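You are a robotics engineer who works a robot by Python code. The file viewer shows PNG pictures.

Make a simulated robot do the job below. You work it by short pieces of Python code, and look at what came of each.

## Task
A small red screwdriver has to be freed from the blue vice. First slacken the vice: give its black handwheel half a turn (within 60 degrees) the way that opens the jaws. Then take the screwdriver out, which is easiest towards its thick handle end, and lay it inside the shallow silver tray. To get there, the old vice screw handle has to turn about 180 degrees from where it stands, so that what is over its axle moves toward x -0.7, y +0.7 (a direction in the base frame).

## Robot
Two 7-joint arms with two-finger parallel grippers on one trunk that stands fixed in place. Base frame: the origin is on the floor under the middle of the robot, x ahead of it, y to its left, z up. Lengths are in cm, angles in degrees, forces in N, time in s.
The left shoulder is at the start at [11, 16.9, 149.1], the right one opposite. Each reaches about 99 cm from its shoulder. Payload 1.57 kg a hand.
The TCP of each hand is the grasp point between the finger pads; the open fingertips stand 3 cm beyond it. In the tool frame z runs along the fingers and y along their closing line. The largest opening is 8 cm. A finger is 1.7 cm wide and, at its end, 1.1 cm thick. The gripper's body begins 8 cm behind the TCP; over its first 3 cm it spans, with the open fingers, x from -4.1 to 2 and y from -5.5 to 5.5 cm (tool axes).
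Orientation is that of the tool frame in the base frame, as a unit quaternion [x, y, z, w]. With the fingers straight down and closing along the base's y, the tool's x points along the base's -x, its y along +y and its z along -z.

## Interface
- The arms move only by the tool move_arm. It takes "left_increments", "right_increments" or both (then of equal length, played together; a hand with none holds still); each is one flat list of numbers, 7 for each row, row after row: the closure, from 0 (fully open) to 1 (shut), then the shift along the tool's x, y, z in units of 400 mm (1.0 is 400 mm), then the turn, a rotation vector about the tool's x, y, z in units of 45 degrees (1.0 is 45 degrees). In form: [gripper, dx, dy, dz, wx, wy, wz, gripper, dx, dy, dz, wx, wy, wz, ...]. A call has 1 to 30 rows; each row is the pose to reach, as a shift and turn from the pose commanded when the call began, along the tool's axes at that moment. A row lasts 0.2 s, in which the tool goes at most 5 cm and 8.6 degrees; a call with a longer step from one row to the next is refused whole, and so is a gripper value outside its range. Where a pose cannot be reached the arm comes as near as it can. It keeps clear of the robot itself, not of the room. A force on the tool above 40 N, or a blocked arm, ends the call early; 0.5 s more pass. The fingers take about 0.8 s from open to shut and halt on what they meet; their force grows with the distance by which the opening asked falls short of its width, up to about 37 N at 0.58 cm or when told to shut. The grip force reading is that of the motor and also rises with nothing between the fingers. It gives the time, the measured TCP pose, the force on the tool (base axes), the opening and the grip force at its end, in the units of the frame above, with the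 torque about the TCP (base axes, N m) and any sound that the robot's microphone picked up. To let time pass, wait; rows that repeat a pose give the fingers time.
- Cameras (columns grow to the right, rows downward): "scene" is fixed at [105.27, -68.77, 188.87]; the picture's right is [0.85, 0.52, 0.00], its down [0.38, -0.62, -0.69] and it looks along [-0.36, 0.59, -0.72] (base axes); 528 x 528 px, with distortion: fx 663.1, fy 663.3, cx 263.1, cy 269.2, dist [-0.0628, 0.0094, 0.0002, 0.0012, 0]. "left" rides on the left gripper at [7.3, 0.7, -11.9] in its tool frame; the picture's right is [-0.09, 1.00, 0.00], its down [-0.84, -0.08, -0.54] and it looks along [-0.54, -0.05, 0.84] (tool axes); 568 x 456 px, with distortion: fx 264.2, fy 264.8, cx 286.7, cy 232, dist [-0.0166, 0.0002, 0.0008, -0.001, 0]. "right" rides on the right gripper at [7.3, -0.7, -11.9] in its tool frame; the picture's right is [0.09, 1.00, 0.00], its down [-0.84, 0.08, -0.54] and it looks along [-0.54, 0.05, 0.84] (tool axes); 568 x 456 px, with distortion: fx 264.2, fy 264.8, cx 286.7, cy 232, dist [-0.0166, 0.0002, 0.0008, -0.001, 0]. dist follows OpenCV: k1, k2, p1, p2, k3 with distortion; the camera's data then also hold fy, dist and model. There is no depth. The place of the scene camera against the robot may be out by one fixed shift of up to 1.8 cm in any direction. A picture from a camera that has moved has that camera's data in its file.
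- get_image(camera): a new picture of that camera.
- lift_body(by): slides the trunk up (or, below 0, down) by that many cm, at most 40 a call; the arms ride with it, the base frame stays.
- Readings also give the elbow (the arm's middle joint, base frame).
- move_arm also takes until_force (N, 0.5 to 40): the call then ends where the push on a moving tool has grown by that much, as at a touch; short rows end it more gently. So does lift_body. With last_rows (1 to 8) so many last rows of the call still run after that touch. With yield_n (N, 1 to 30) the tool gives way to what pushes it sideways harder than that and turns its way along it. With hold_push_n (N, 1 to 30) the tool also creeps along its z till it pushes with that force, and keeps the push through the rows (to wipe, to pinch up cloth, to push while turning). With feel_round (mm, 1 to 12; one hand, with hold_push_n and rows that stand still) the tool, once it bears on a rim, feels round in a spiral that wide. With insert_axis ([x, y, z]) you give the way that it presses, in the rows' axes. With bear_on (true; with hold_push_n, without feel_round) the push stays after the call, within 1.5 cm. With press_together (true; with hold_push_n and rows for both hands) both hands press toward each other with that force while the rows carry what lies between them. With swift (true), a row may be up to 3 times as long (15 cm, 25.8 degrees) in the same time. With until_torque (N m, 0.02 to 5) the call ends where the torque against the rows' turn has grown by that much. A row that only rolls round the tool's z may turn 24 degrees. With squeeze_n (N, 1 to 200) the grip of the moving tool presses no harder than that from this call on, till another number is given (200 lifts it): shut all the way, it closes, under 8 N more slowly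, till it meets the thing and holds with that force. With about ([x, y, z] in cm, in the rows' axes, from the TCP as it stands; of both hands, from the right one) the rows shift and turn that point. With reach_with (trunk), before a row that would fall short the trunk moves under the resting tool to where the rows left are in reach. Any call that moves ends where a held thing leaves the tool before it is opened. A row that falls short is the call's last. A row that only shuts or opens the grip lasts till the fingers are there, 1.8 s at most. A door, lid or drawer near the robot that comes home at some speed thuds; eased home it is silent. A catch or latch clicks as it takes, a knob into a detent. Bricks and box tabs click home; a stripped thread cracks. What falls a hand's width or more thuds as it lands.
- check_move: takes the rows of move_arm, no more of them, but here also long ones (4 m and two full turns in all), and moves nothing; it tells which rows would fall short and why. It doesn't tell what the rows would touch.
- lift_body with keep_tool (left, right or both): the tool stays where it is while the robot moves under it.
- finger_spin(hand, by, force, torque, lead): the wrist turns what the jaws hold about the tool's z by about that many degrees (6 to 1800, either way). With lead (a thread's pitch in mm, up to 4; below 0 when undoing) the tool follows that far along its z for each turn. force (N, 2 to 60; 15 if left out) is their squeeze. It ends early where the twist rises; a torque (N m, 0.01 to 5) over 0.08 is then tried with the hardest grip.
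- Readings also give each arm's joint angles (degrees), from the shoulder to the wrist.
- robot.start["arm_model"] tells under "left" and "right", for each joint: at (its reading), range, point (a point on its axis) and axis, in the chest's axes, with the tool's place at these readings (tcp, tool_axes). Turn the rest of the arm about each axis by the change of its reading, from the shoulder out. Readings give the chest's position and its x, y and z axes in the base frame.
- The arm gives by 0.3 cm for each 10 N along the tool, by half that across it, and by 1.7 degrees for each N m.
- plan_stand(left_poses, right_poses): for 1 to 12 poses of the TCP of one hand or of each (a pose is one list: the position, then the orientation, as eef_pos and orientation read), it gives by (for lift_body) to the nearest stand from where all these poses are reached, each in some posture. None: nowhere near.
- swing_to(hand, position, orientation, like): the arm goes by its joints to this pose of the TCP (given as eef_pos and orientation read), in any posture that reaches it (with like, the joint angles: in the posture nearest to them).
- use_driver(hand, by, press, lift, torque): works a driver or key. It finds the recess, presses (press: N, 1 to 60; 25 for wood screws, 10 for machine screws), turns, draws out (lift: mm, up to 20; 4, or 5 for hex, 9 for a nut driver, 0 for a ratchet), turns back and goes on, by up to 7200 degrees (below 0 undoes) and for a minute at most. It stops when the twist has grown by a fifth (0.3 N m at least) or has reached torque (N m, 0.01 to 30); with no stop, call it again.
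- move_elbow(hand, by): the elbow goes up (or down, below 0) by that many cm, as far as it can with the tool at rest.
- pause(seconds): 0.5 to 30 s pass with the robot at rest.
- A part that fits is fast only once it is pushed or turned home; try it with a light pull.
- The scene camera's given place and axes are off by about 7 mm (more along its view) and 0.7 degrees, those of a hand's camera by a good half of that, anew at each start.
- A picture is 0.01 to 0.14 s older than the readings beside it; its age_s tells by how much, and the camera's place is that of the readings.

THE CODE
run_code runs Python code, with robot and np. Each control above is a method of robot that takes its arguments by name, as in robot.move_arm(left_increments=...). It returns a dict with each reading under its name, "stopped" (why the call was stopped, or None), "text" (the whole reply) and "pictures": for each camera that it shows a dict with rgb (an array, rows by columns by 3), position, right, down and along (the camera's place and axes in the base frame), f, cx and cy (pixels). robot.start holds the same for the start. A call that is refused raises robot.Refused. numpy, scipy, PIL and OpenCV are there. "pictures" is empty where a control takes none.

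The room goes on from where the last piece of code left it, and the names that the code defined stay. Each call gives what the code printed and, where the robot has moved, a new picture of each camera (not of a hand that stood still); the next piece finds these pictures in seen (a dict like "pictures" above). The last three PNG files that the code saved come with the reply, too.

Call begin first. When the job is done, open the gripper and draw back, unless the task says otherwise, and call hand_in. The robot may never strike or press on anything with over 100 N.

Request:
begin()

```text
The code runs in /workdir/runs/start0.
t: 0.0
left_eef_pos: [67.2, 23.8, 115.75]
left_orientation: [0.0, 1.0, 0.0, -0.001]
left_ft_force: [0.5, -0.6, 0.9]
left_torque: [0.0, 0.01, -0.02]
left_opening: 7.98
left_grasp_force: 0.0
left_joint angles: [50.2, 32.1, -28.4, 5.2, 5.7, -37.9, 8.9]
left_elbow: [47.58, 26.67, 138.91]
right_eef_pos: [66.61, -18.63, 123.78]
right_orientation: [-0.001, 1.0, 0.0, 0.0]
right_ft_force: [-0.1, 0.2, 0.6]
right_torque: [0.01, 0.0, 0.03]
right_opening: 7.98
right_grasp_force: 0.0
right_joint angles: [44.7, 36.8, -26.5, 4.5, 18.6, -39.7, 15.9]
right_elbow: [47.8, -23.92, 145.53]
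trunk travel left (down, up): [-80.5, 8.5]
chest position: [0.52, 0.09, 140.51]
chest axes: [[1.0, 0.0002, -0.0034], [-0.0002, 1.0, -0.0001], [0.0034, 0.0001, 1.0]]
at 0 s; pictures: scene, right, left
```

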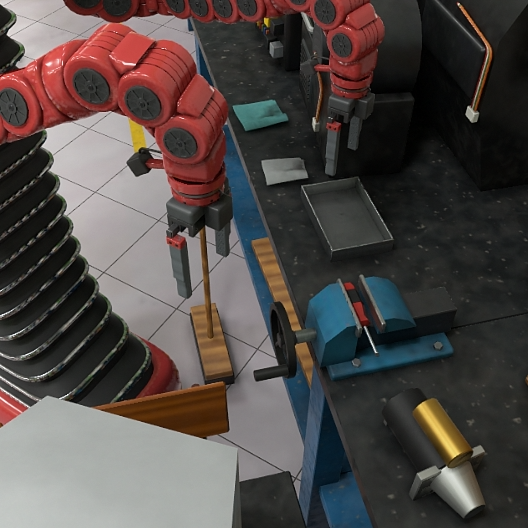

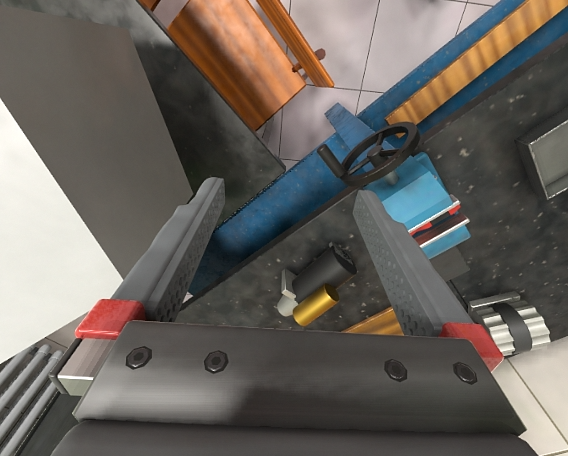

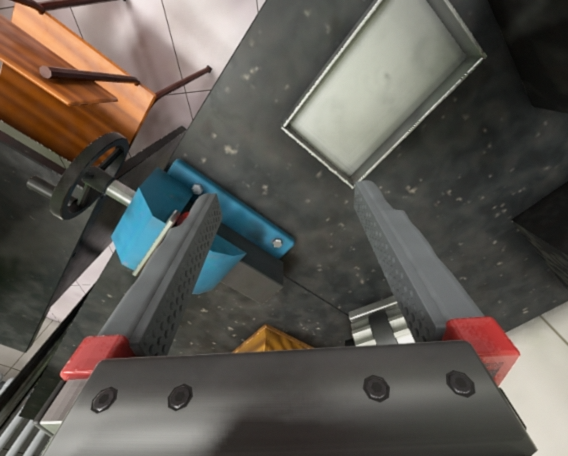

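```python
import cv2, json
from PIL import Image
print(robot.start.keys())
for k,v in robot.start.items():
    if k!='pictures' and k!='text': print(k, v)
for c,p in robot.start['pictures'].items():
    print(c,{k:v for k,v in p.items() if k!='rgb'})
S=robot.start['pictures']
def crop(p,box,s,name):
    im=Image.fromarray(p['rgb']).crop(box)
    im=im.resize((im.width*s,im.height*s),Image.BICUBIC); im.save(name)
crop(S['scene'],(230,240,470,420),4,'a.png')
crop(S['right'],(290,90,500,290),4,'b.png')
crop(S['left'],(0,100,320,320),3,'c.png')
```

```text
dict_keys(['stopped', 'text', 't', 'left_eef_pos', 'left_orientation', 'left_ft_force', 'left_torque', 'left_opening', 'left_grasp_force', 'left_joint angles', 'left_elbow', 'right_eef_pos', 'right_orientation', 'right_ft_force', 'right_torque', 'right_opening', 'right_grasp_force', 'right_joint angles', 'right_elbow', 'trunk travel left (down, up)', 'chest position', 'chest axes', 'pictures', 'arm_model'])
stopped None
t 0.0
left_eef_pos [67.2, 23.8, 115.75]
left_orientation [0.0, 1.0, 0.0, -0.001]
left_ft_force [0.5, -0.6, 0.9]
left_torque [0.0, 0.01, -0.02]
left_opening 7.98
left_grasp_force 0.0
left_joint angles [50.2, 32.1, -28.4, 5.2, 5.7, -37.9, 8.9]
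left_elbow [47.58, 26.67, 138.91]
right_eef_pos [66.61, -18.63, 123.78]
right_orientation [-0.001, 1.0, 0.0, 0.0]
right_ft_force [-0.1, 0.2, 0.6]
right_torque [0.01, 0.0, 0.03]
right_opening 7.98
right_grasp_force 0.0
right_joint angles [44.7, 36.8, -26.5, 4.5, 18.6, -39.7, 15.9]
right_elbow [47.8, -23.92, 145.53]
trunk travel left (down, up) [-80.5, 8.5]
chest position [0.52, 0.09, 140.51]
chest axes [[1.0, 0.0002, -0.0034], [-0.0002, 1.0, -0.0001], [0.0034, 0.0001, 1.0]]
arm_model {'left': {'at': [50.21, 32.07, -28.44, 5.16, 5.69, -37.92, 8.87], 'range': [[-141.0, 141.0], [-24.0, 37.0], [-36.0, 36.0], [-17.0, 37.0], [-164.0, 164.0], [-39.0, 39.0], [-172.0, 172.0]], 'point': [[10.49, 16.92, 8.6], [15.81, 23.25, -7.28], [24.8, 29.76, -6.08], [47.08, 26.81, -1.59], [52.27, 26.0, 0.76], [66.24, 23.83, -2.91], [66.28, 23.83, -8.91]], 'axis': [[-0.0034, -0.0001, 1.0], [2.305, -1.9201, 0.0077], [-0.1452, -0.1663, 1.9878], [-0.4515, -3.9577, -0.3641], [-0.9019, 0.1405, -0.4085], [-0.461, -2.9644, -0.0015], [-0.0059, 0.0004, 1.0]], 'slides': [False, False, False, False, False, False, False], 'tcp': [66.37, 23.82, -24.41], 'tool_axes': [[-1.0, -0.0005, -0.0059], [-0.0005, 1.0, -0.0004], [0.0059, -0.0004, -1.0]]}, 'right': {'at': [44.7, 36.82, -26.53, 4.46, 18.62, -39.67, 15.88], 'range': [[-141.0, 141.0], [-24.0, 37.0], [-36.0, 36.0], [-17.0, 37.0], [-164.0, 164.0], [-39.0, 39.0], [-172.0, 172.0]], 'point': [[10.49, -16.95, 8.59], [16.92, -23.27, -6.12], [25.98, -28.63, -2.28], [47.22, -24.05, 5.09], [52.05, -22.68, 7.91], [65.63, -18.82, 5.13], [65.67, -18.82, -0.87]], 'axis': [[0.0034, 0.0001, -1.0], [-2.1103, -2.1323, -0.0075], [0.5033, -0.4915, -1.8722], [0.434, -3.8159, 1.1184], [0.8385, 0.2389, 0.4898], [0.8201, -2.8857, 0.0037], [0.0057, 0.0003, -1.0]], 'slides': [False,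 False, False, False, False, False, False], 'tcp': [65.76, -18.81, -16.36], 'tool_axes': [[-1.0, 0.0003, -0.0057], [0.0003, 1.0, 0.0003], [0.0057, 0.0003, -1.0]]}}
scene {'position': array([105.27, -68.77, 188.87]), 'right': array([0.8545, 0.5195, 0.    ]), 'down': array([ 0.3763, -0.619 , -0.6894]), 'along': array([-0.3581,  0.5891, -0.7244]), 'f': 663.1, 'cx': 263.1, 'cy': 269.2, 'fy': 663.3, 'dist': array([-0.0628,  0.0094,  0.0002,  0.0012,  0.    ]), 'model': 'radial', 'age_s': 0.051}
right {'position': array([ 59.42, -19.37, 135.84]), 'right': array([-9.440e-02,  9.956e-01,  6.000e-04]), 'down': array([0.8369, 0.079 , 0.5415]), 'along': array([ 0.539 ,  0.0516, -0.8407]), 'f': 264.2, 'cx': 286.7, 'cy': 232.0, 'fy': 264.8, 'dist': array([-0.0166,  0.0002,  0.0008, -0.001 ,  0.    ]), 'model': 'radial', 'age_s': 0.03}
left {'position': array([ 59.86,  24.55, 127.68]), 'right': array([ 0.0906,  0.9959, -0.0012]), 'down': array([ 0.837 , -0.0755,  0.542 ]), 'along': array([ 0.5397, -0.0501, -0.8404]), 'f': 264.2, 'cx': 286.7, 'cy': 232.0, 'fy': 264.8, 'dist': array([-0.0166,  0.0002,  0.0008, -0.001 ,  0.    ]), 'model': 'radial', 'age_s': 0.032}
at 0 s; pictures: a.png, b.png, c.png
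```

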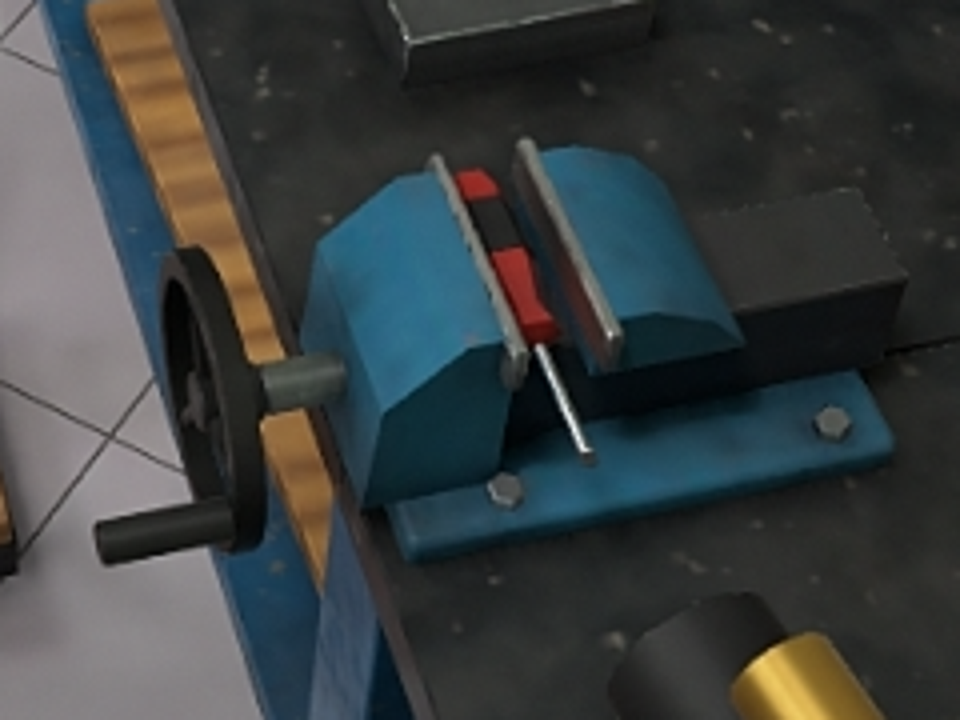

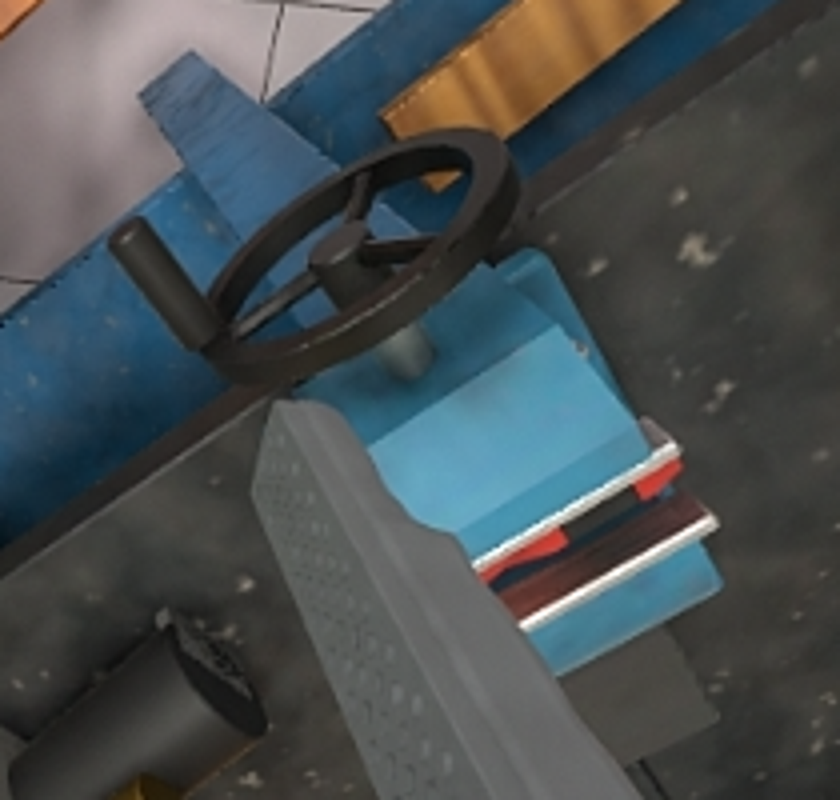

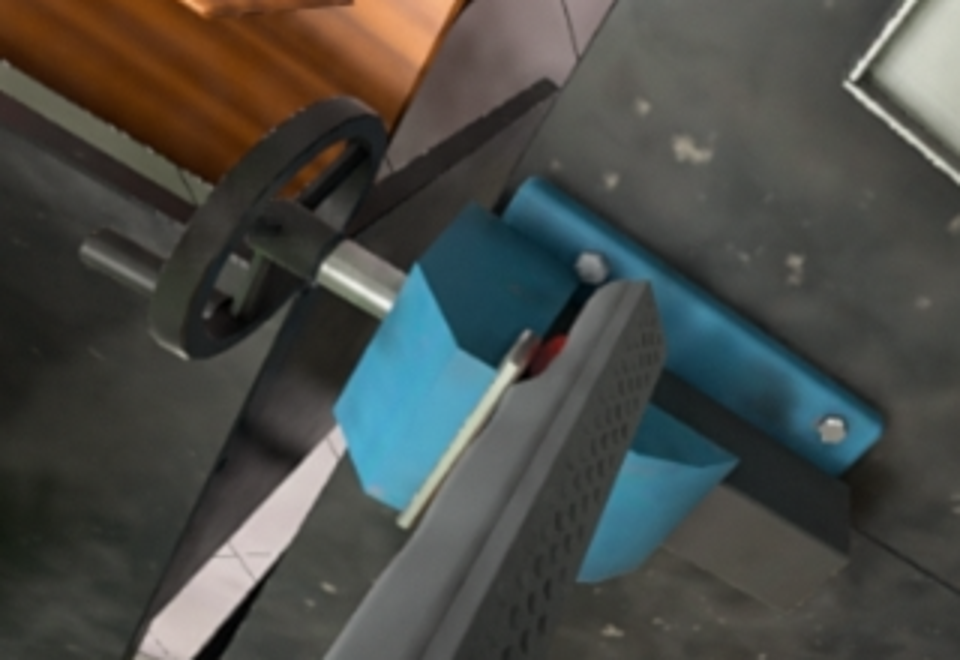

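```python
from scipy.spatial.transform import Rotation as Rot
np.set_printoptions(precision=3,suppress=True,linewidth=150)
def K(p): return np.array([[p['f'],0,p['cx']],[0,p.get('fy',p['f']),p['cy']],[0,0,1.]])
def Rc(p): return np.array([p['right'],p['down'],p['along']]).T
def ray(p,uv):
    x=cv2.undistortPoints(np.array([[uv]],float),K(p),np.array(p['dist'],float))[0,0]
    d=Rc(p)@np.array([x[0],x[1],1]); return np.array(p['position'],float),d/np.linalg.norm(d)
def proj(p,X):
    X=np.atleast_2d(np.array(X,float)); Y=(X-np.array(p['position']))@Rc(p)
    uv,_=cv2.projectPoints(Y,np.zeros(3),np.zeros(3),K(p),np.array(p['dist'],float)); return uv[:,0,:]
def tri(*obs):
    A=np.zeros((3,3));b=np.zeros(3);rs=[]
    for p,uv in obs:
        o,d=ray(p,uv);M=np.eye(3)-np.outer(d,d);A+=M;b+=M@o;rs.append((M,o))
    X=np.linalg.solve(A,b); return X,[round(float(np.linalg.norm(M@(X-o))),2) for M,o in rs]
def onz(p,uv,z):
    o,d=ray(p,uv); return o+d*(z-o[2])/d[2]
sc=lambda x,y:(S['scene'],(230+(x+.5)/4-.5,240+(y+.5)/4-.5))
ri=lambda x,y:(S['right'],(290+(x+.5)/4-.5,90+(y+.5)/4-.5))
le=lambda x,y:(S['left'],(0+(x+.5)/3-.5,100+(y+.5)/3-.5))
print('pin end',tri(sc(103,543),ri(125,233),le(92,250)))
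print('pin root',tri(sc(228,520),ri(205,335)))
print('hub',tri(sc(190,405),ri(338,245)))
print('axle at body',tri(sc(340,375),ri(415,362),le(400,295)))
print('jaw1 far end top',tri(sc(435,158),ri(680,447),le(528,335)))
print('jaw1 near end top',tri(sc(520,352),le(403,522)))
print('jaw2 far end top',tri(sc(525,142),ri(716,520)))
print('sd end',tri(sc(470,175),ri(680,470),le(560,343)))
print('body corner',tri(sc(318,243),ri(558,325),le(417,265)))
print('body corner2',tri(sc(383,413),le(335,413)))
print('tray corner', tri((S['scene'],(331.5,250)),(S['left'],(282,127))), tri((S['scene'],(393,240)),(S['left'],(353,185))), tri((S['scene'],(358,177)),(S['left'],(485,56))))
```

```text
pin end (array([ 70.323, -12.961,  93.043]), [0.47, 0.18, 0.33])
pin root (array([74.091, -9.043, 93.059]), [0.34, 0.34])
hub (array([69.686, -4.742, 93.602]), [0.42, 0.42])
axle at body (array([74.442,  0.552, 92.775]), [0.22, 0.24, 0.11])
jaw1 far end top (array([74.331,  9.255, 99.019]), [0.28, 0.51, 0.32])
jaw1 near end top (array([82.661,  0.703, 99.66 ]), [0.21, 0.21])
jaw2 far end top (array([77.446, 11.488, 99.908]), [0.1, 0.1])
sd end (array([75.603, 10.122, 98.06 ]), [0.05, 0.58, 0.54])
body corner (array([71.31 ,  4.192, 96.346]), [0.41, 0.12, 0.37])
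body corner2 (array([78.31 , -2.76 , 96.256]), [0.38, 0.38])
tray corner (array([66.622, 23.063, 91.203]), [0.37, 0.37]) (array([76.061, 32.904, 90.756]), [0.11, 0.11]) (array([60.957, 46.969, 92.021]), [0.15, 0.15])
at 0 s; pictures: none, as the robot has not moved
```

```python
st=dict(robot.start)
def upd(r):
    for k,v in r.items():
        if k not in('pictures','text'): st[k]=v
    return r
def pose(h): return np.array(st[h+'_eef_pos'],float),Rot.from_quat(st[h+'_orientation'])
DOWN=Rot.from_quat([0,1,0,0])
def down(yaw): return Rot.from_euler('z',yaw,degrees=True)*DOWN
grip={'left':0.,'right':0.}
def rows_for(h,poses,g=None):
    p0,R0=pose(h); out=[]
    for i,(p,R) in enumerate(poses):
        gg=grip[h] if g is None else (g[i] if hasattr(g,'__len__') else g)
        out+= [float(gg)]+list(R0.inv().apply(np.array(p)-p0)/40)+list((R0.inv()*R).as_rotvec(degrees=True)/45)
    return [float(x) for x in out]
def line(h,p,R=None,step=3.,astep=6.,start=None):
    p0,R0=start or pose(h); p=np.array(p,float); R=R0 if R is None else R
    rv=(R0.inv()*R).as_rotvec()
    n=int(max(1,np.ceil(np.linalg.norm(p-p0)/step),np.ceil(np.degrees(np.linalg.norm(rv))/astep)))
    return [(p0+(p-p0)*k/n,R0*Rot.from_rotvec(rv*k/n)) for k in range(1,n+1)]
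def rep(h):
    p,R=pose(h)
    print(h,'pos',p,'z',R.apply([0,0,1]),'y',R.apply([0,1,0]),'F',st[h+'_ft_force'],'T',st[h+'_torque'],'open',st[h+'_opening'],'gf',st[h+'_grasp_force'],'q',st[h+'_joint angles'],'stopped',st['stopped'])
def play(h,poses,g=None,**kw):
    r=upd(robot.move_arm(**{h+'_increments':rows_for(h,poses,g)},**kw))
    if g is not None: grip[h]=g[-1] if hasattr(g,'__len__') else g
    rep(h); return r
def go(h,p,R=None,g=None,step=3.,astep=6.,**kw):
    ps=line(h,p,R,step,astep); assert len(ps)<=30,len(ps)
    return play(h,ps,g,**kw)
def chk(h,poses):
    r=robot.check_move(**{h+'_increments':rows_for(h,poses)}); print(r['text']); return r
def pic(c):
    r=robot.get_image(camera=c); return r['pictures'][c]
r=chk('left',line('left',[77,8,113],down(45)))
r=chk('right',line('right',[69,-10,110],down(45)))
```

```text
left hand would fall short: row 5, 6, 7, 8 (row 5: the arm can't take that pose from this posture; short by 0.6 cm and 1.0 degrees; no clear posture reaches the last pose from here; it does with the tool turned by [-11.0, -11.0, 0.0] degrees about the base axes; with reach_with the robot looks for a place from which the rows are in reach)
every row is in reach
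at 0 s; pictures: scene
```

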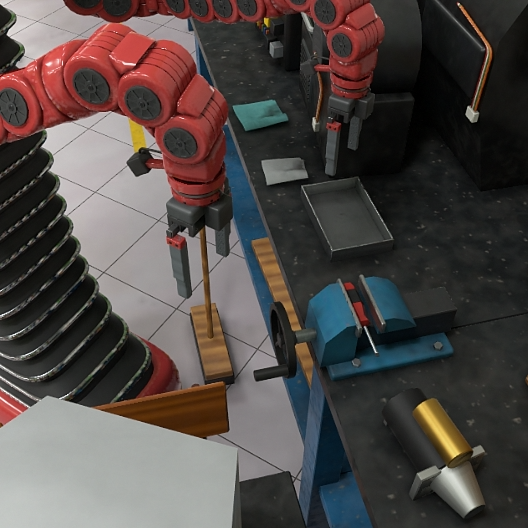

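```python
def P(p,R): return [float(x) for x in list(p)+list(R.as_quat())]
a=np.array([1,1,0])/2**.5; u=np.array([1,-1,0])/2**.5; ez=np.array([0,0,1.])
def frame(z,y):
    z=np.array(z,float);z/=np.linalg.norm(z);y=np.array(y,float);y-=z*(y@z);y/=np.linalg.norm(y)
    return Rot.from_matrix(np.array([np.cross(y,z),y,z]).T)
def ps(**kw):
    try:
        r=robot.plan_stand(**kw); print(r['text'])
    except robot.Refused as e: print('refused',e)
print('L down sd'); ps(left_poses=[P([77,8,113],down(45)),P([77,8,100],down(45)),P([77,8,100],down(-45)),P([70,35,93],down(-45))])
print('L down sd only'); ps(left_poses=[P([77,8,100],down(-45))])
print('R down sd only'); ps(right_poses=[P([77,8,100],down(-45))])
C=np.array([67.7,-6.7,93.2])
print('R wheel down'); ps(right_poses=[P(C+6*(np.cos(t)*u+np.sin(t)*ez),down(45)) for t in np.radians([0,45,90,135,180])])
print('R wheel horiz'); ps(right_poses=[P(C+6*(np.cos(t)*u+np.sin(t)*ez),frame(a,-u)) for t in np.radians([0,45,90,135,180])])
print('R wheel 45'); ps(right_poses=[P(C+6*(np.cos(t)*u+np.sin(t)*ez),frame(a-ez,-u)) for t in np.radians([0,45,90,135,180])])
```

```text
L down sd
by: None
L down sd only
by: None
R down sd only
by: None
R wheel down
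by: -20.0
R wheel horiz
by: -20.0
R wheel 45
by: -10.0
at 0 s; pictures: scene
```

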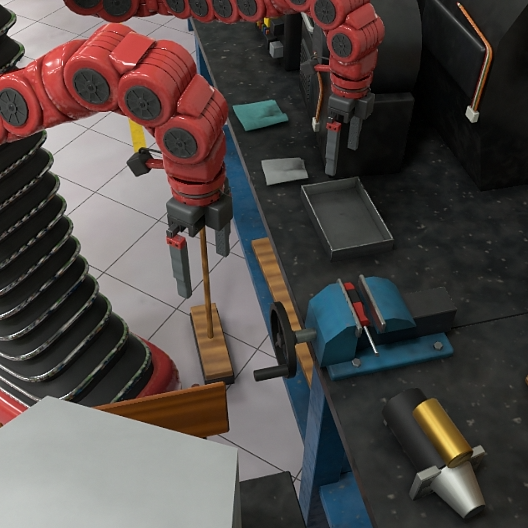

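```python
from scipy.optimize import least_squares
AM=robot.start['arm_model']
def fk(h,q,chest=None,full=False):
    m=AM[h]; c=np.array(st['chest position'] if chest is None else chest,float); CA=np.array(st['chest axes']).T
    R=np.eye(3);t=np.zeros(3);pts=[]
    for i in range(7):
        p=np.array(m['point'][i]);pts.append(R@p+t)
        Ri=Rot.from_rotvec(np.array(m['axis'][i])*np.radians(q[i]-m['at'][i])).as_matrix()
        t=R@(p-Ri@p)+t;R=R@Ri
    tcp=c+CA@(R@np.array(m['tcp'])+t); T=CA@R@np.array(m['tool_axes']).T
    if full: return tcp,Rot.from_matrix(T),[c+CA@p for p in pts]
    return tcp,Rot.from_matrix(T)
def ik(h,p,R,dz=0,q0=None,tries=1):
    m=AM[h];lo,hi=np.array(m['range']).T;ch=np.array(st['chest position'])+[0,0,dz];best=None
    for k in range(tries):
        q=np.array(st[h+'_joint angles'] if q0 is None else q0,float) if k==0 else lo+(hi-lo)*np.random.rand(7)
        q=np.clip(q,lo+.01,hi-.01);qq=q.copy()
        def f(x):
            pp,RR=fk(h,x,ch);return np.r_[pp-p,(R.inv()*RR).as_rotvec(degrees=True)*.5,(x-qq)*.001]
        s=least_squares(f,q,bounds=(lo,hi),max_nfev=60);e=np.linalg.norm(s.fun[:6])
        if best is None or e<best[0]-.02: best=(e,s.x)
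        if e<.05: break
    return best
print(fk('left',st['left_joint angles'],full=True))
for dz in(-10,-20,-30):
  for nm,z in(('down',-ez),('a15',-ez+a*np.tan(np.radians(15))),('u15',-ez+u*np.tan(np.radians(15))),('u30',-ez+u*np.tan(np.radians(30))),('u45',-ez+u),('u70',-ez*.36+u),('u90',u)):
    e,q=ik('left',np.array([77,8.5,99]),frame(z,a),dz,tries=3); print(dz,nm,round(e,2),q.round(0))
```

```text
(array([ 66.915,  23.967, 115.983]), Rotation.from_matrix(array([[-1.   , -0.002,  0.007],
                            [-0.002,  1.   , -0.   ],
                            [-0.007, -0.   , -1.   ]])), [array([ 11.036,  17.013, 149.073]), array([ 16.302,  23.342, 133.174]), array([ 25.294,  29.85 , 134.36 ]), array([ 47.589,  26.927, 138.796]), array([ 52.779,  26.122, 141.148]), array([ 66.753,  23.969, 137.483]), array([ 66.802,  23.971, 131.483])])
-10 down 4.03 [  1.  27.  -4.   8.  -1. -37. -38.]
-10 a15 1.54 [ -4.  27.  -5.   8. -15. -34. -36.]
-10 u15 0.65 [  4.  27.  -3.   8.   9. -34. -40.]
-10 u30 0.0 [ 34.  25. -22.   8.   7. -29. -36.]
-10 u45 0.0 [ 48.  22. -29.   8.   8. -25. -43.]
-10 u70 0.0 [ 54.  13. -28.  13.  22. -24. -70.]
-10 u90 0.0 [ 36.  13. -10.  10.  77. -22. -97.]
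-20 down 4.38 [  1.  31.  -4.   7.   1. -39. -38.]
-20 a15 1.75 [ -3.  31.  -6.   8. -14. -38. -38.]
-20 u15 0.89 [  4.  31.  -3.   8.  11. -37. -38.]
-20 u30 0.0 [ 33.  29. -21.  10.  15. -34. -30.]
-20 u45 0.0 [ 49.  25. -31.  11.  13. -30. -33.]
-20 u70 0.0 [ 63.  18. -36.   9.  20. -22. -56.]
-20 u90 0.01 [ 55.  12. -28.  14.  41. -24. -76.]
-30 down 6.42 [  1.  36.  -4.   5.   3. -39. -37.]
-30 a15 3.46 [ -3.  35.  -5.   6. -12. -39. -39.]
-30 u15 2.61 [  4.  35.  -3.   7.  13. -39. -36.]
-30 u30 0.0 [ 22.  33. -12.   9.  25. -37. -29.]
-30 u45 0.0 [ 41.  29. -24.  13.  26. -34. -24.]
-30 u70 0.0 [ 61.  24. -36.  12.  25. -25. -38.]
-30 u90 0.0 [ 54.  15. -33.  17.  31. -26. -57.]
at 0 s; pictures: none, as the robot has not moved
```

```python
tg=([72,13,112],frame(-ez+u*np.tan(np.radians(12)),a))
r=chk('left',line('left',*tg))
if 'every row' in r['text']:
    r=go('left',*tg)
    V1=r['pictures']['left']; print(r['text'])
```

```text
every row is in reach
left pos [ 71.83  13.05 112.  ] z [ 0.152 -0.148 -0.977] y [0.703 0.711 0.001] F [0.4, -0.6, 0.8] T [-0.02, -0.02, -0.01] open 7.98 gf 0.1 q [43.0, 30.8, -28.5, 3.0, 8.1, -30.8, -29.4] stopped None
Traceback (most recent call last):
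  File "code6", line 6, in <module>
    V1=r['pictures']['left']; print(r['text'])
       ~~~~~~~~~~~~~^^^^^^^^
KeyError: 'left'
at 3 s; pictures: scene, left
```

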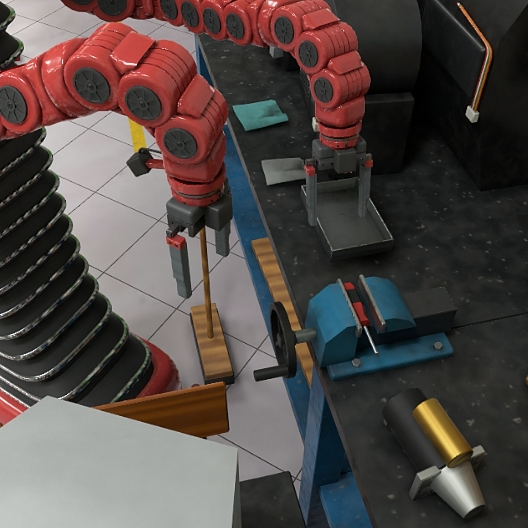

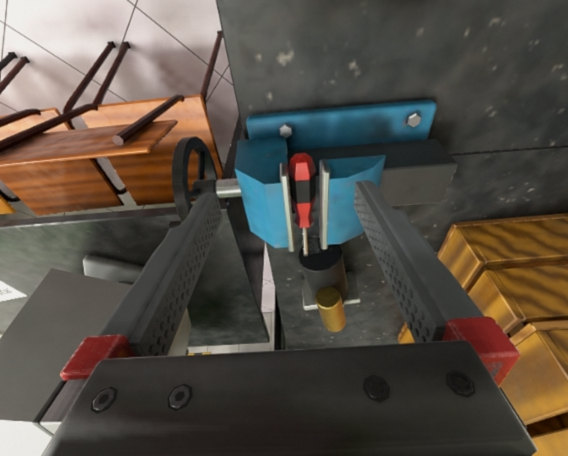

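```python
V1=seen['left']; print({k:v for k,v in V1.items() if k!='rgb'})
crop(V1,(230,110,390,280),6,'a.png')
print(r['text'])
```

```text
{'position': array([ 65.42,  20.35, 122.29]), 'right': array([0.765, 0.643, 0.021]), 'down': array([ 0.443, -0.551,  0.707]), 'along': array([ 0.467, -0.532, -0.707]), 'f': 264.2, 'cx': 286.7, 'cy': 232.0, 'fy': 264.8, 'dist': array([-0.017,  0.   ,  0.001, -0.001,  0.   ]), 'model': 'radial', 'age_s': 0.018}
t: 3.1
left_eef_pos: [71.83, 13.05, 112.0]
left_orientation: [0.378, 0.92, -0.04, 0.099]
left_ft_force: [0.4, -0.6, 0.8]
left_torque: [-0.02, -0.02, -0.01]
left_opening: 7.98
left_grasp_force: 0.1
left_joint angles: [43.0, 30.8, -28.5, 3.0, 8.1, -30.8, -29.4]
left_elbow: [48.74, 21.94, 136.7]
right_eef_pos: [66.61, -18.65, 123.76]
right_orientation: [-0.001, 1.0, 0.0, 0.0]
right_ft_force: [0.1, -0.2, -0.6]
right_torque: [0.02, 0.03, -0.02]
right_opening: 7.98
right_grasp_force: 0.0
right_joint angles: [45.7, 36.6, -27.3, 4.3, 18.1, -39.2, 16.0]
right_elbow: [47.48, -24.28, 145.87]
left joints allow a turn about the tool's z of: [140.0, -210.0]
trunk travel left (down, up): [-80.5, 8.5]
chest position: [0.61, -0.07, 141.55]
chest axes: [[1.0, 0.0, -0.0035], [0.0, 1.0, 0.0001], [0.0035, -0.0001, 1.0]]
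at 3 s; pictures: a.png
```

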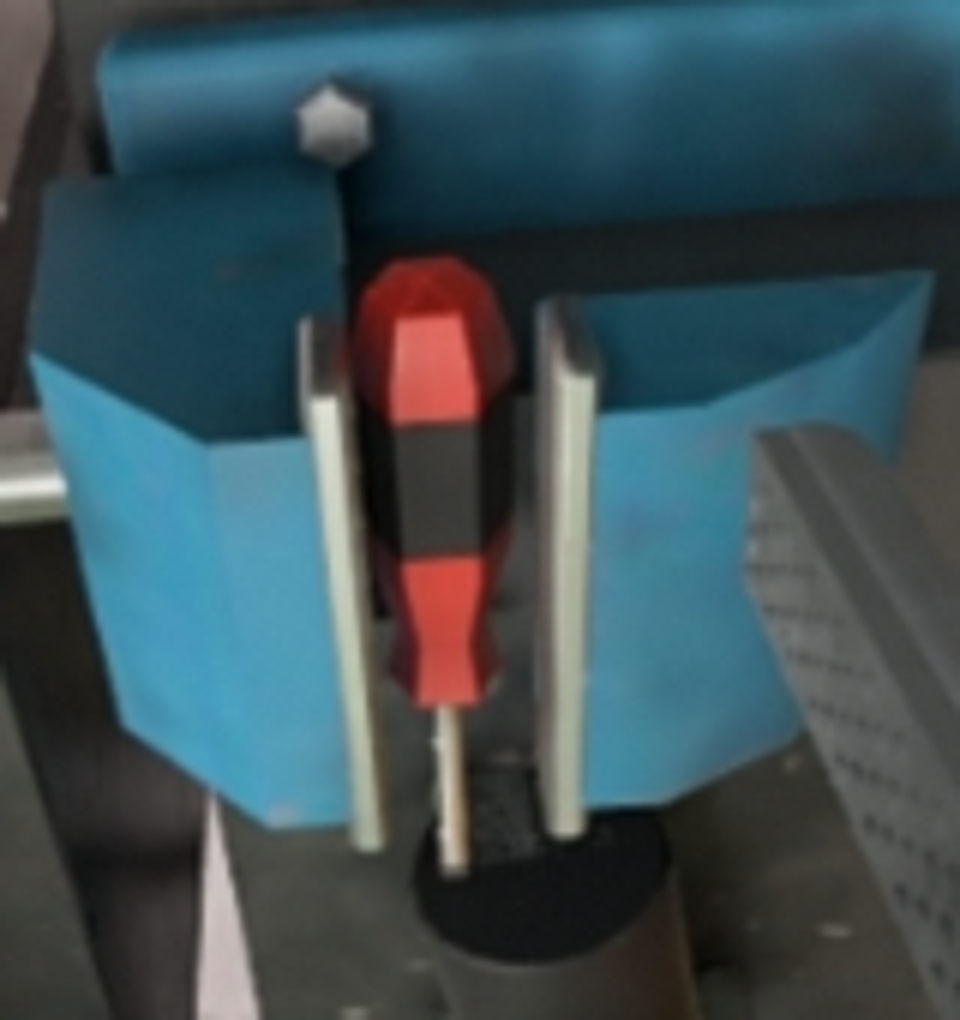

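```python
tg=([77,7,108],frame(-ez+u*np.tan(np.radians(20)),a))
r=chk('left',line('left',*tg))
if 'every row' in r['text']:
    r=go('left',*tg)
    V2=pic('left'); crop(V2,(180,0,420,240),4,'a.png')
```

```text
every row is in reach
left pos [ 76.94   7.1  108.15] z [ 0.235 -0.239 -0.942] y [ 0.712  0.702 -0.001] F [0.3, 0.0, 0.0] T [0.02, 0.02, 0.03] open 7.98 gf 0.0 q [21.9, 29.8, -17.0, 1.2, 10.5, -25.9, -34.1] stopped None
at 4 s; pictures: scene, left, a.png
```

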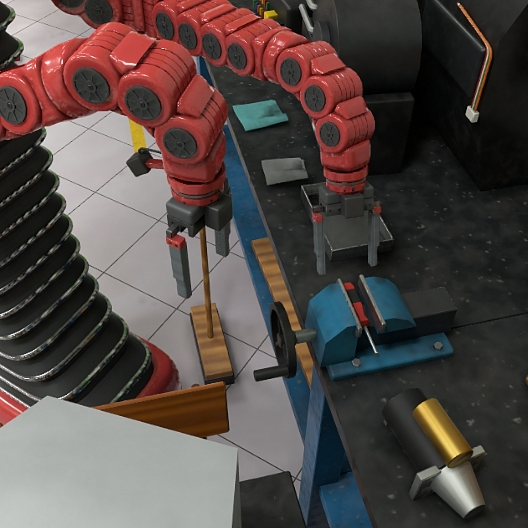

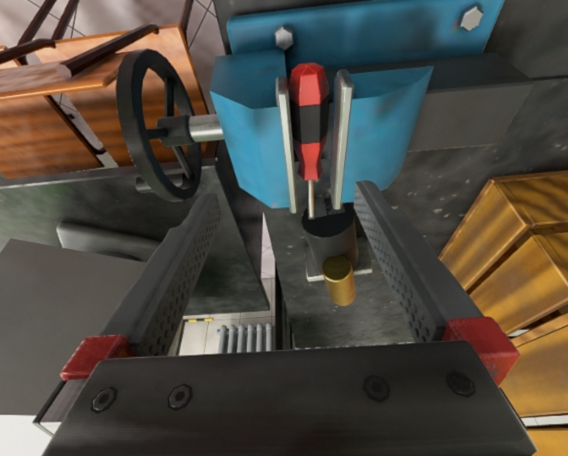

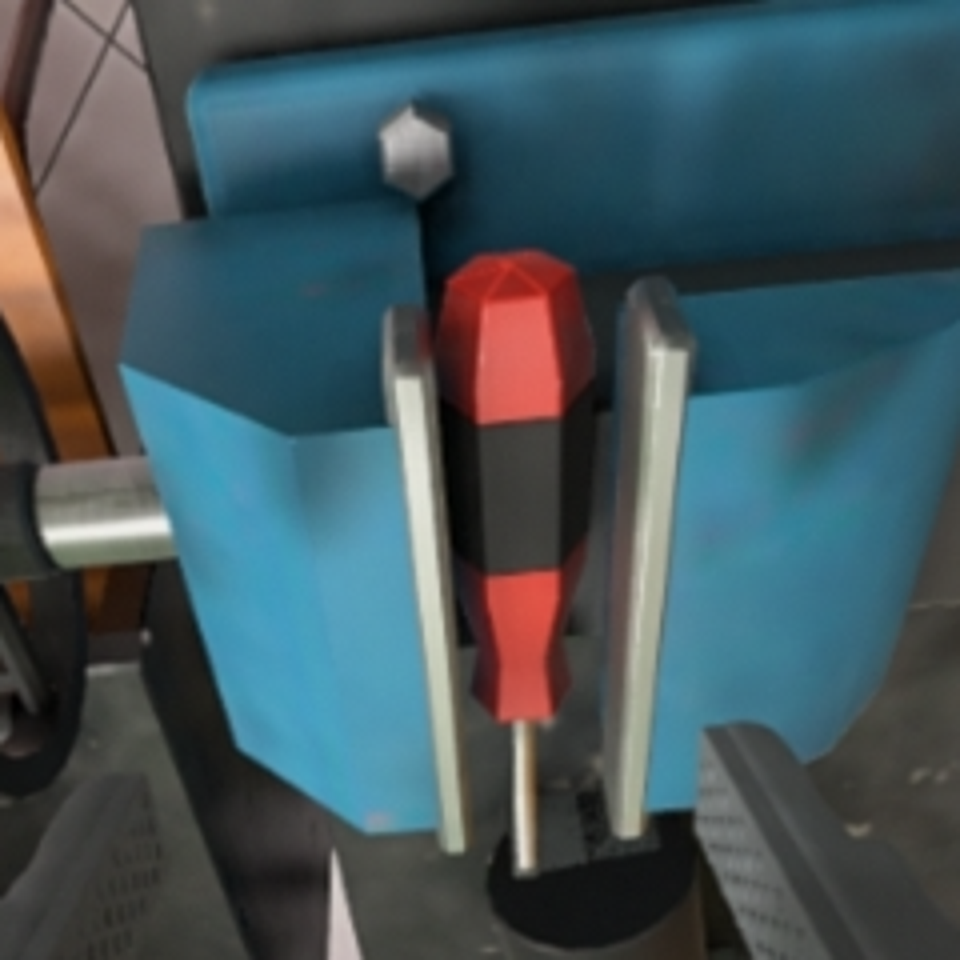

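```python
tg=([71,1,109],frame(-ez+u*np.tan(np.radians(10)),a))
r=chk('left',line('left',*tg))
if 'every row' in r['text']:
    r=go('left',*tg)
    V3=pic('left'); crop(V3,(160,0,480,300),3,'a.png')
tg=([70,14,107],frame(-ez+u*np.tan(np.radians(35)),a))
r=chk('left',line('left',*tg))
if 'every row' in r['text']:
    r=go('left',*tg)
    V4=pic('left'); crop(V4,(200,0,400,200),5,'b.png')
```

```text
every row is in reach
left pos [ 71.06   0.91 108.99] z [ 0.129 -0.125 -0.984] y [0.707 0.707 0.003] F [-0.3, 0.3, -0.3] T [-0.03, -0.02, 0.01] open 7.98 gf 0.1 q [25.1, 32.1, -25.4, 0.3, 8.2, -28.4, -19.1] stopped None
every row is in reach
left pos [ 69.98  14.08 107.  ] z [ 0.402 -0.407 -0.821] y [ 0.709  0.705 -0.002] F [0.3, 0.2, -0.2] T [-0.05, 0.0, -0.03] open 7.98 gf 0.1 q [44.5, 13.0, -33.3, 18.7, -22.0, -35.7, -58.3] stopped None
at 8 s; pictures: scene, left, a.png, b.png
```

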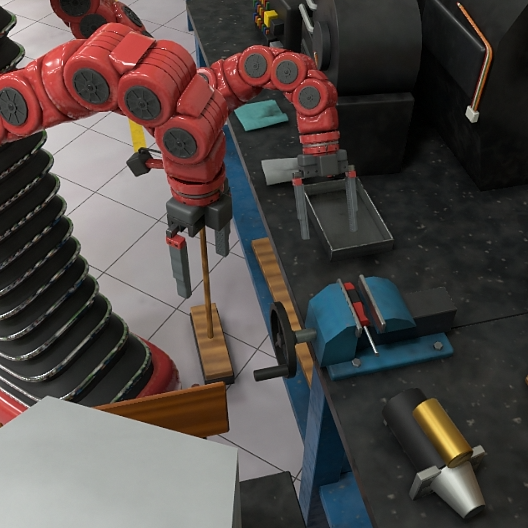

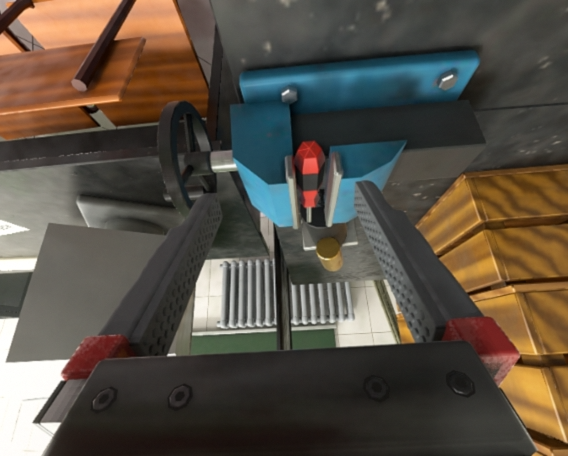

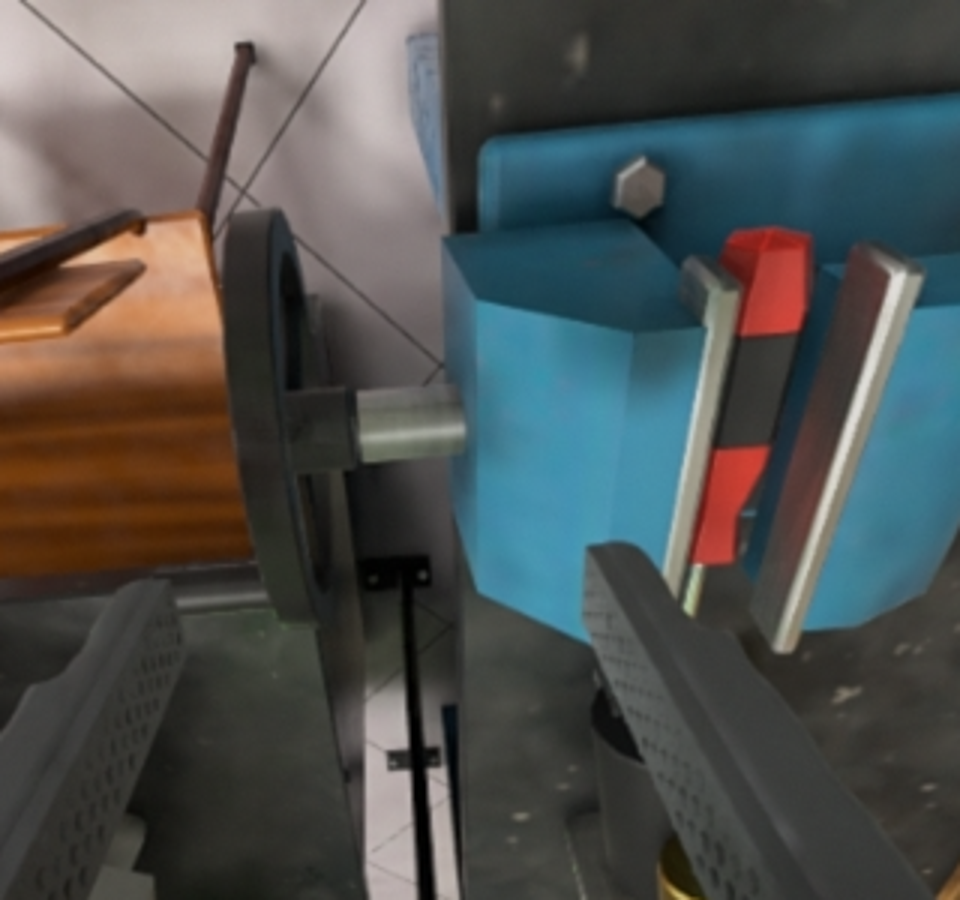

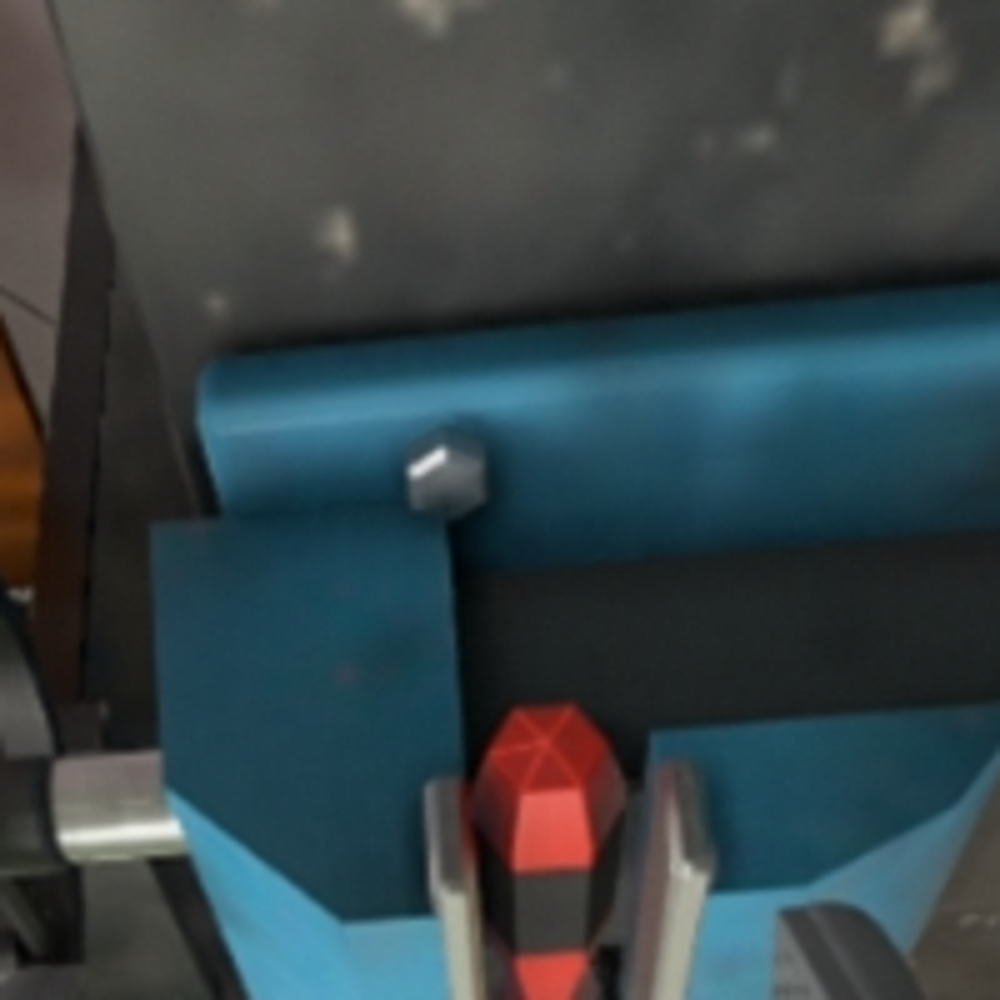

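```python
def cp(p,x0,y0,s): return lambda x,y:(p,(x0+(x+.5)/s-.5,y0+(y+.5)/s-.5))
v1=cp(V1,230,110,6);v2=cp(V2,180,0,4);v3=cp(V3,160,0,3);v4=cp(V4,200,0,5)
def T(nm,*o):
    X,e=tri(*o); print(f'{nm:28s}',X,' a,u,z=',np.array([X@a,X@u,X[2]]),e); return X
T('sd apex',v2(512,265),v3(771,230),v4(545,745))
T('sd end top L',v1(397,318),v2(485,298),v4(521,792))
T('sd end top R',v1(462,316),v2(546,295),v3(808,248),v4(582,790))
T('black start L',v1(392,423),v2(477,423),v3(738,337),v4(512,871))
T('black start R',v1(480,420),v2(562,418),v3(798,333),v4(592,868))
T('black end L',v1(402,560),v2(485,574),v3(716,448),v4(516,955))
T('black end R',v1(479,557),v2(559,571),v3(769,446),v4(585,952))
T('red end R',v1(474,705),v2(551,719),v3(733,563))
T('tip',v1(455,870),v2(525,874),sc(588,460))
T('jaw1 top near',v1(326,396),v2(412,377),v3(728,292),v4(450,888))
T('jaw2 top near',v1(578,376),v2(670,350),v3(910,275),v4(696,868))
T('jaw1 top far',v1(370,850),v2(453,850))
T('jaw2 top far',v1(568,835),v2(628,835),v3(783,651))
T('jaw2 bottom near',v1(558,300),v2(648,283),v3(868,245),v4(678,765))
T('jaw1 bottom near',v1(318,320),v2(402,310),v3(697,259),v4(445,782))
T('bolt',v1(335,128),v2(416,155),v3(640,190),v4(447,483))
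T('body corner',v1(30,352),v2(122,366),v3(477,301),v4(168,793))
T('body corner top',v1(208,443),v2(295,437),v3(635,333),v4(342,922))
T('body corner far',v1(122,725),v2(238,747),v3(477,593))
T('body bottom',v1(47,185),v2(143,229),v3(443,238),v4(152,524))
T('mov jaw corner',v4(651,733),v3(822,266))
T('axle/hub',v2(38,517),v3(358,427),v4(54,808))
```

```text
sd apex                      [76.195 10.853 96.474]  a,u,z= [61.552 46.203 96.474] [0.04, 0.09, 0.11]
sd end top L                 [75.932 10.277 97.301]  a,u,z= [60.959 46.425 97.301] [0.14, 0.12, 0.04]
sd end top R                 [76.729 11.08  97.465]  a,u,z= [62.09  46.421 97.465] [0.12, 0.08, 0.15, 0.12]
black start L                [77.19   8.708 97.647]  a,u,z= [60.74  48.424 97.647] [0.11, 0.08, 0.11, 0.08]
black start R                [78.327  9.799 97.713]  a,u,z= [62.314 48.457 97.713] [0.1, 0.08, 0.09, 0.09]
black end L                  [79.452  6.45  97.643]  a,u,z= [60.742 51.62  97.643] [0.14, 0.06, 0.12, 0.1]
black end R                  [80.567  7.489 97.689]  a,u,z= [62.264 51.674 97.689] [0.13, 0.05, 0.13, 0.12]
red end R                    [83.086  4.617 98.014]  a,u,z= [62.015 55.485 98.014] [0.09, 0.13, 0.07]
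tip                          [87.204 -0.71  96.839]  a,u,z= [61.16  62.165 96.839] [0.23, 0.27, 0.49]
jaw1 top near                [75.265  9.078 99.053]  a,u,z= [59.639 46.802 99.053] [0.11, 0.08, 0.14, 0.14]
jaw2 top near                [78.308 12.13  99.078]  a,u,z= [63.95  46.795 99.078] [0.14, 0.06, 0.13, 0.11]
jaw1 top far                 [ 78.334   6.195 105.754]  a,u,z= [ 59.771  51.01  105.754] [0.02, 0.02]
jaw2 top far                 [86.395  3.888 99.309]  a,u,z= [63.839 58.341 99.309] [0.09, 0.12, 0.04]
jaw2 bottom near             [78.135 12.217 96.938]  a,u,z= [63.888 46.611 96.938] [0.14, 0.09, 0.16, 0.11]
jaw1 bottom near             [75.105  9.148 96.828]  a,u,z= [59.576 46.639 96.828] [0.14, 0.06, 0.12, 0.09]
bolt                         [75.301  9.578 89.385]  a,u,z= [60.018 46.473 89.385] [0.12, 0.09, 0.12, 0.08]
body corner                  [71.787  4.617 95.728]  a,u,z= [54.026 47.497 95.728] [0.13, 0.06, 0.07, 0.07]
body corner top              [74.321  7.033 99.048]  a,u,z= [57.526 47.579 99.048] [0.12, 0.07, 0.12, 0.1]
body corner far              [78.731 -2.468 95.823]  a,u,z= [53.926 57.416 95.823] [0.1, 0.12, 0.1]
body bottom                  [71.425  4.255 88.576]  a,u,z= [53.514 47.497 88.576] [0.14, 0.09, 0.17, 0.11]
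mov jaw corner               [78.684 11.406 95.302]  a,u,z= [63.703 47.572 95.302] [0.11, 0.11]
axle/hub                     [72.33  -1.721 92.088]  a,u,z= [49.928 52.362 92.088] [0.2, 0.27, 0.15]
at 8 s; pictures: none, as the robot has not moved
```

```python
def W(A,U,Z): return A*a+U*u+Z*ez
def auz(X): return np.array([X@a,X@u,X[2]])
tg=([66,24,122],frame(-ez+u*np.tan(np.radians(10)),a))
r=chk('left',line('left',*tg))
if 'every row' in r['text']: go('left',*tg)
R0v=pic('right')
tg=(W(40,54,112),down(45))
r=chk('right',line('right',*tg))
if 'every row' in r['text']:
    r=go('right',*tg)
    R1=pic('right'); crop(R1,(140,0,460,300),3,'a.png')
```

```text
every row is in reach
left pos [ 68.27  18.74 114.17] z [ 0.274 -0.277 -0.921] y [ 0.703  0.711 -0.005] F [0.2, -0.3, 0.1] T [0.01, 0.0, 0.0] open 7.98 gf 0.1 q [54.5, 20.1, -36.2, 15.3, -17.8, -39.8, -46.1] stopped None
every row is in reach
right pos [ 66.05 -10.11 111.93] z [-0.005  0.002 -1.   ] y [-0.705  0.709  0.005] F [0.7, 0.3, -0.2] T [0.02, 0.02, 0.01] open 7.98 gf 0.0 q [41.7, 34.5, -32.1, 1.5, 12.4, -34.0, -20.4] stopped None
at 12 s; pictures: scene, right, left, a.png
```

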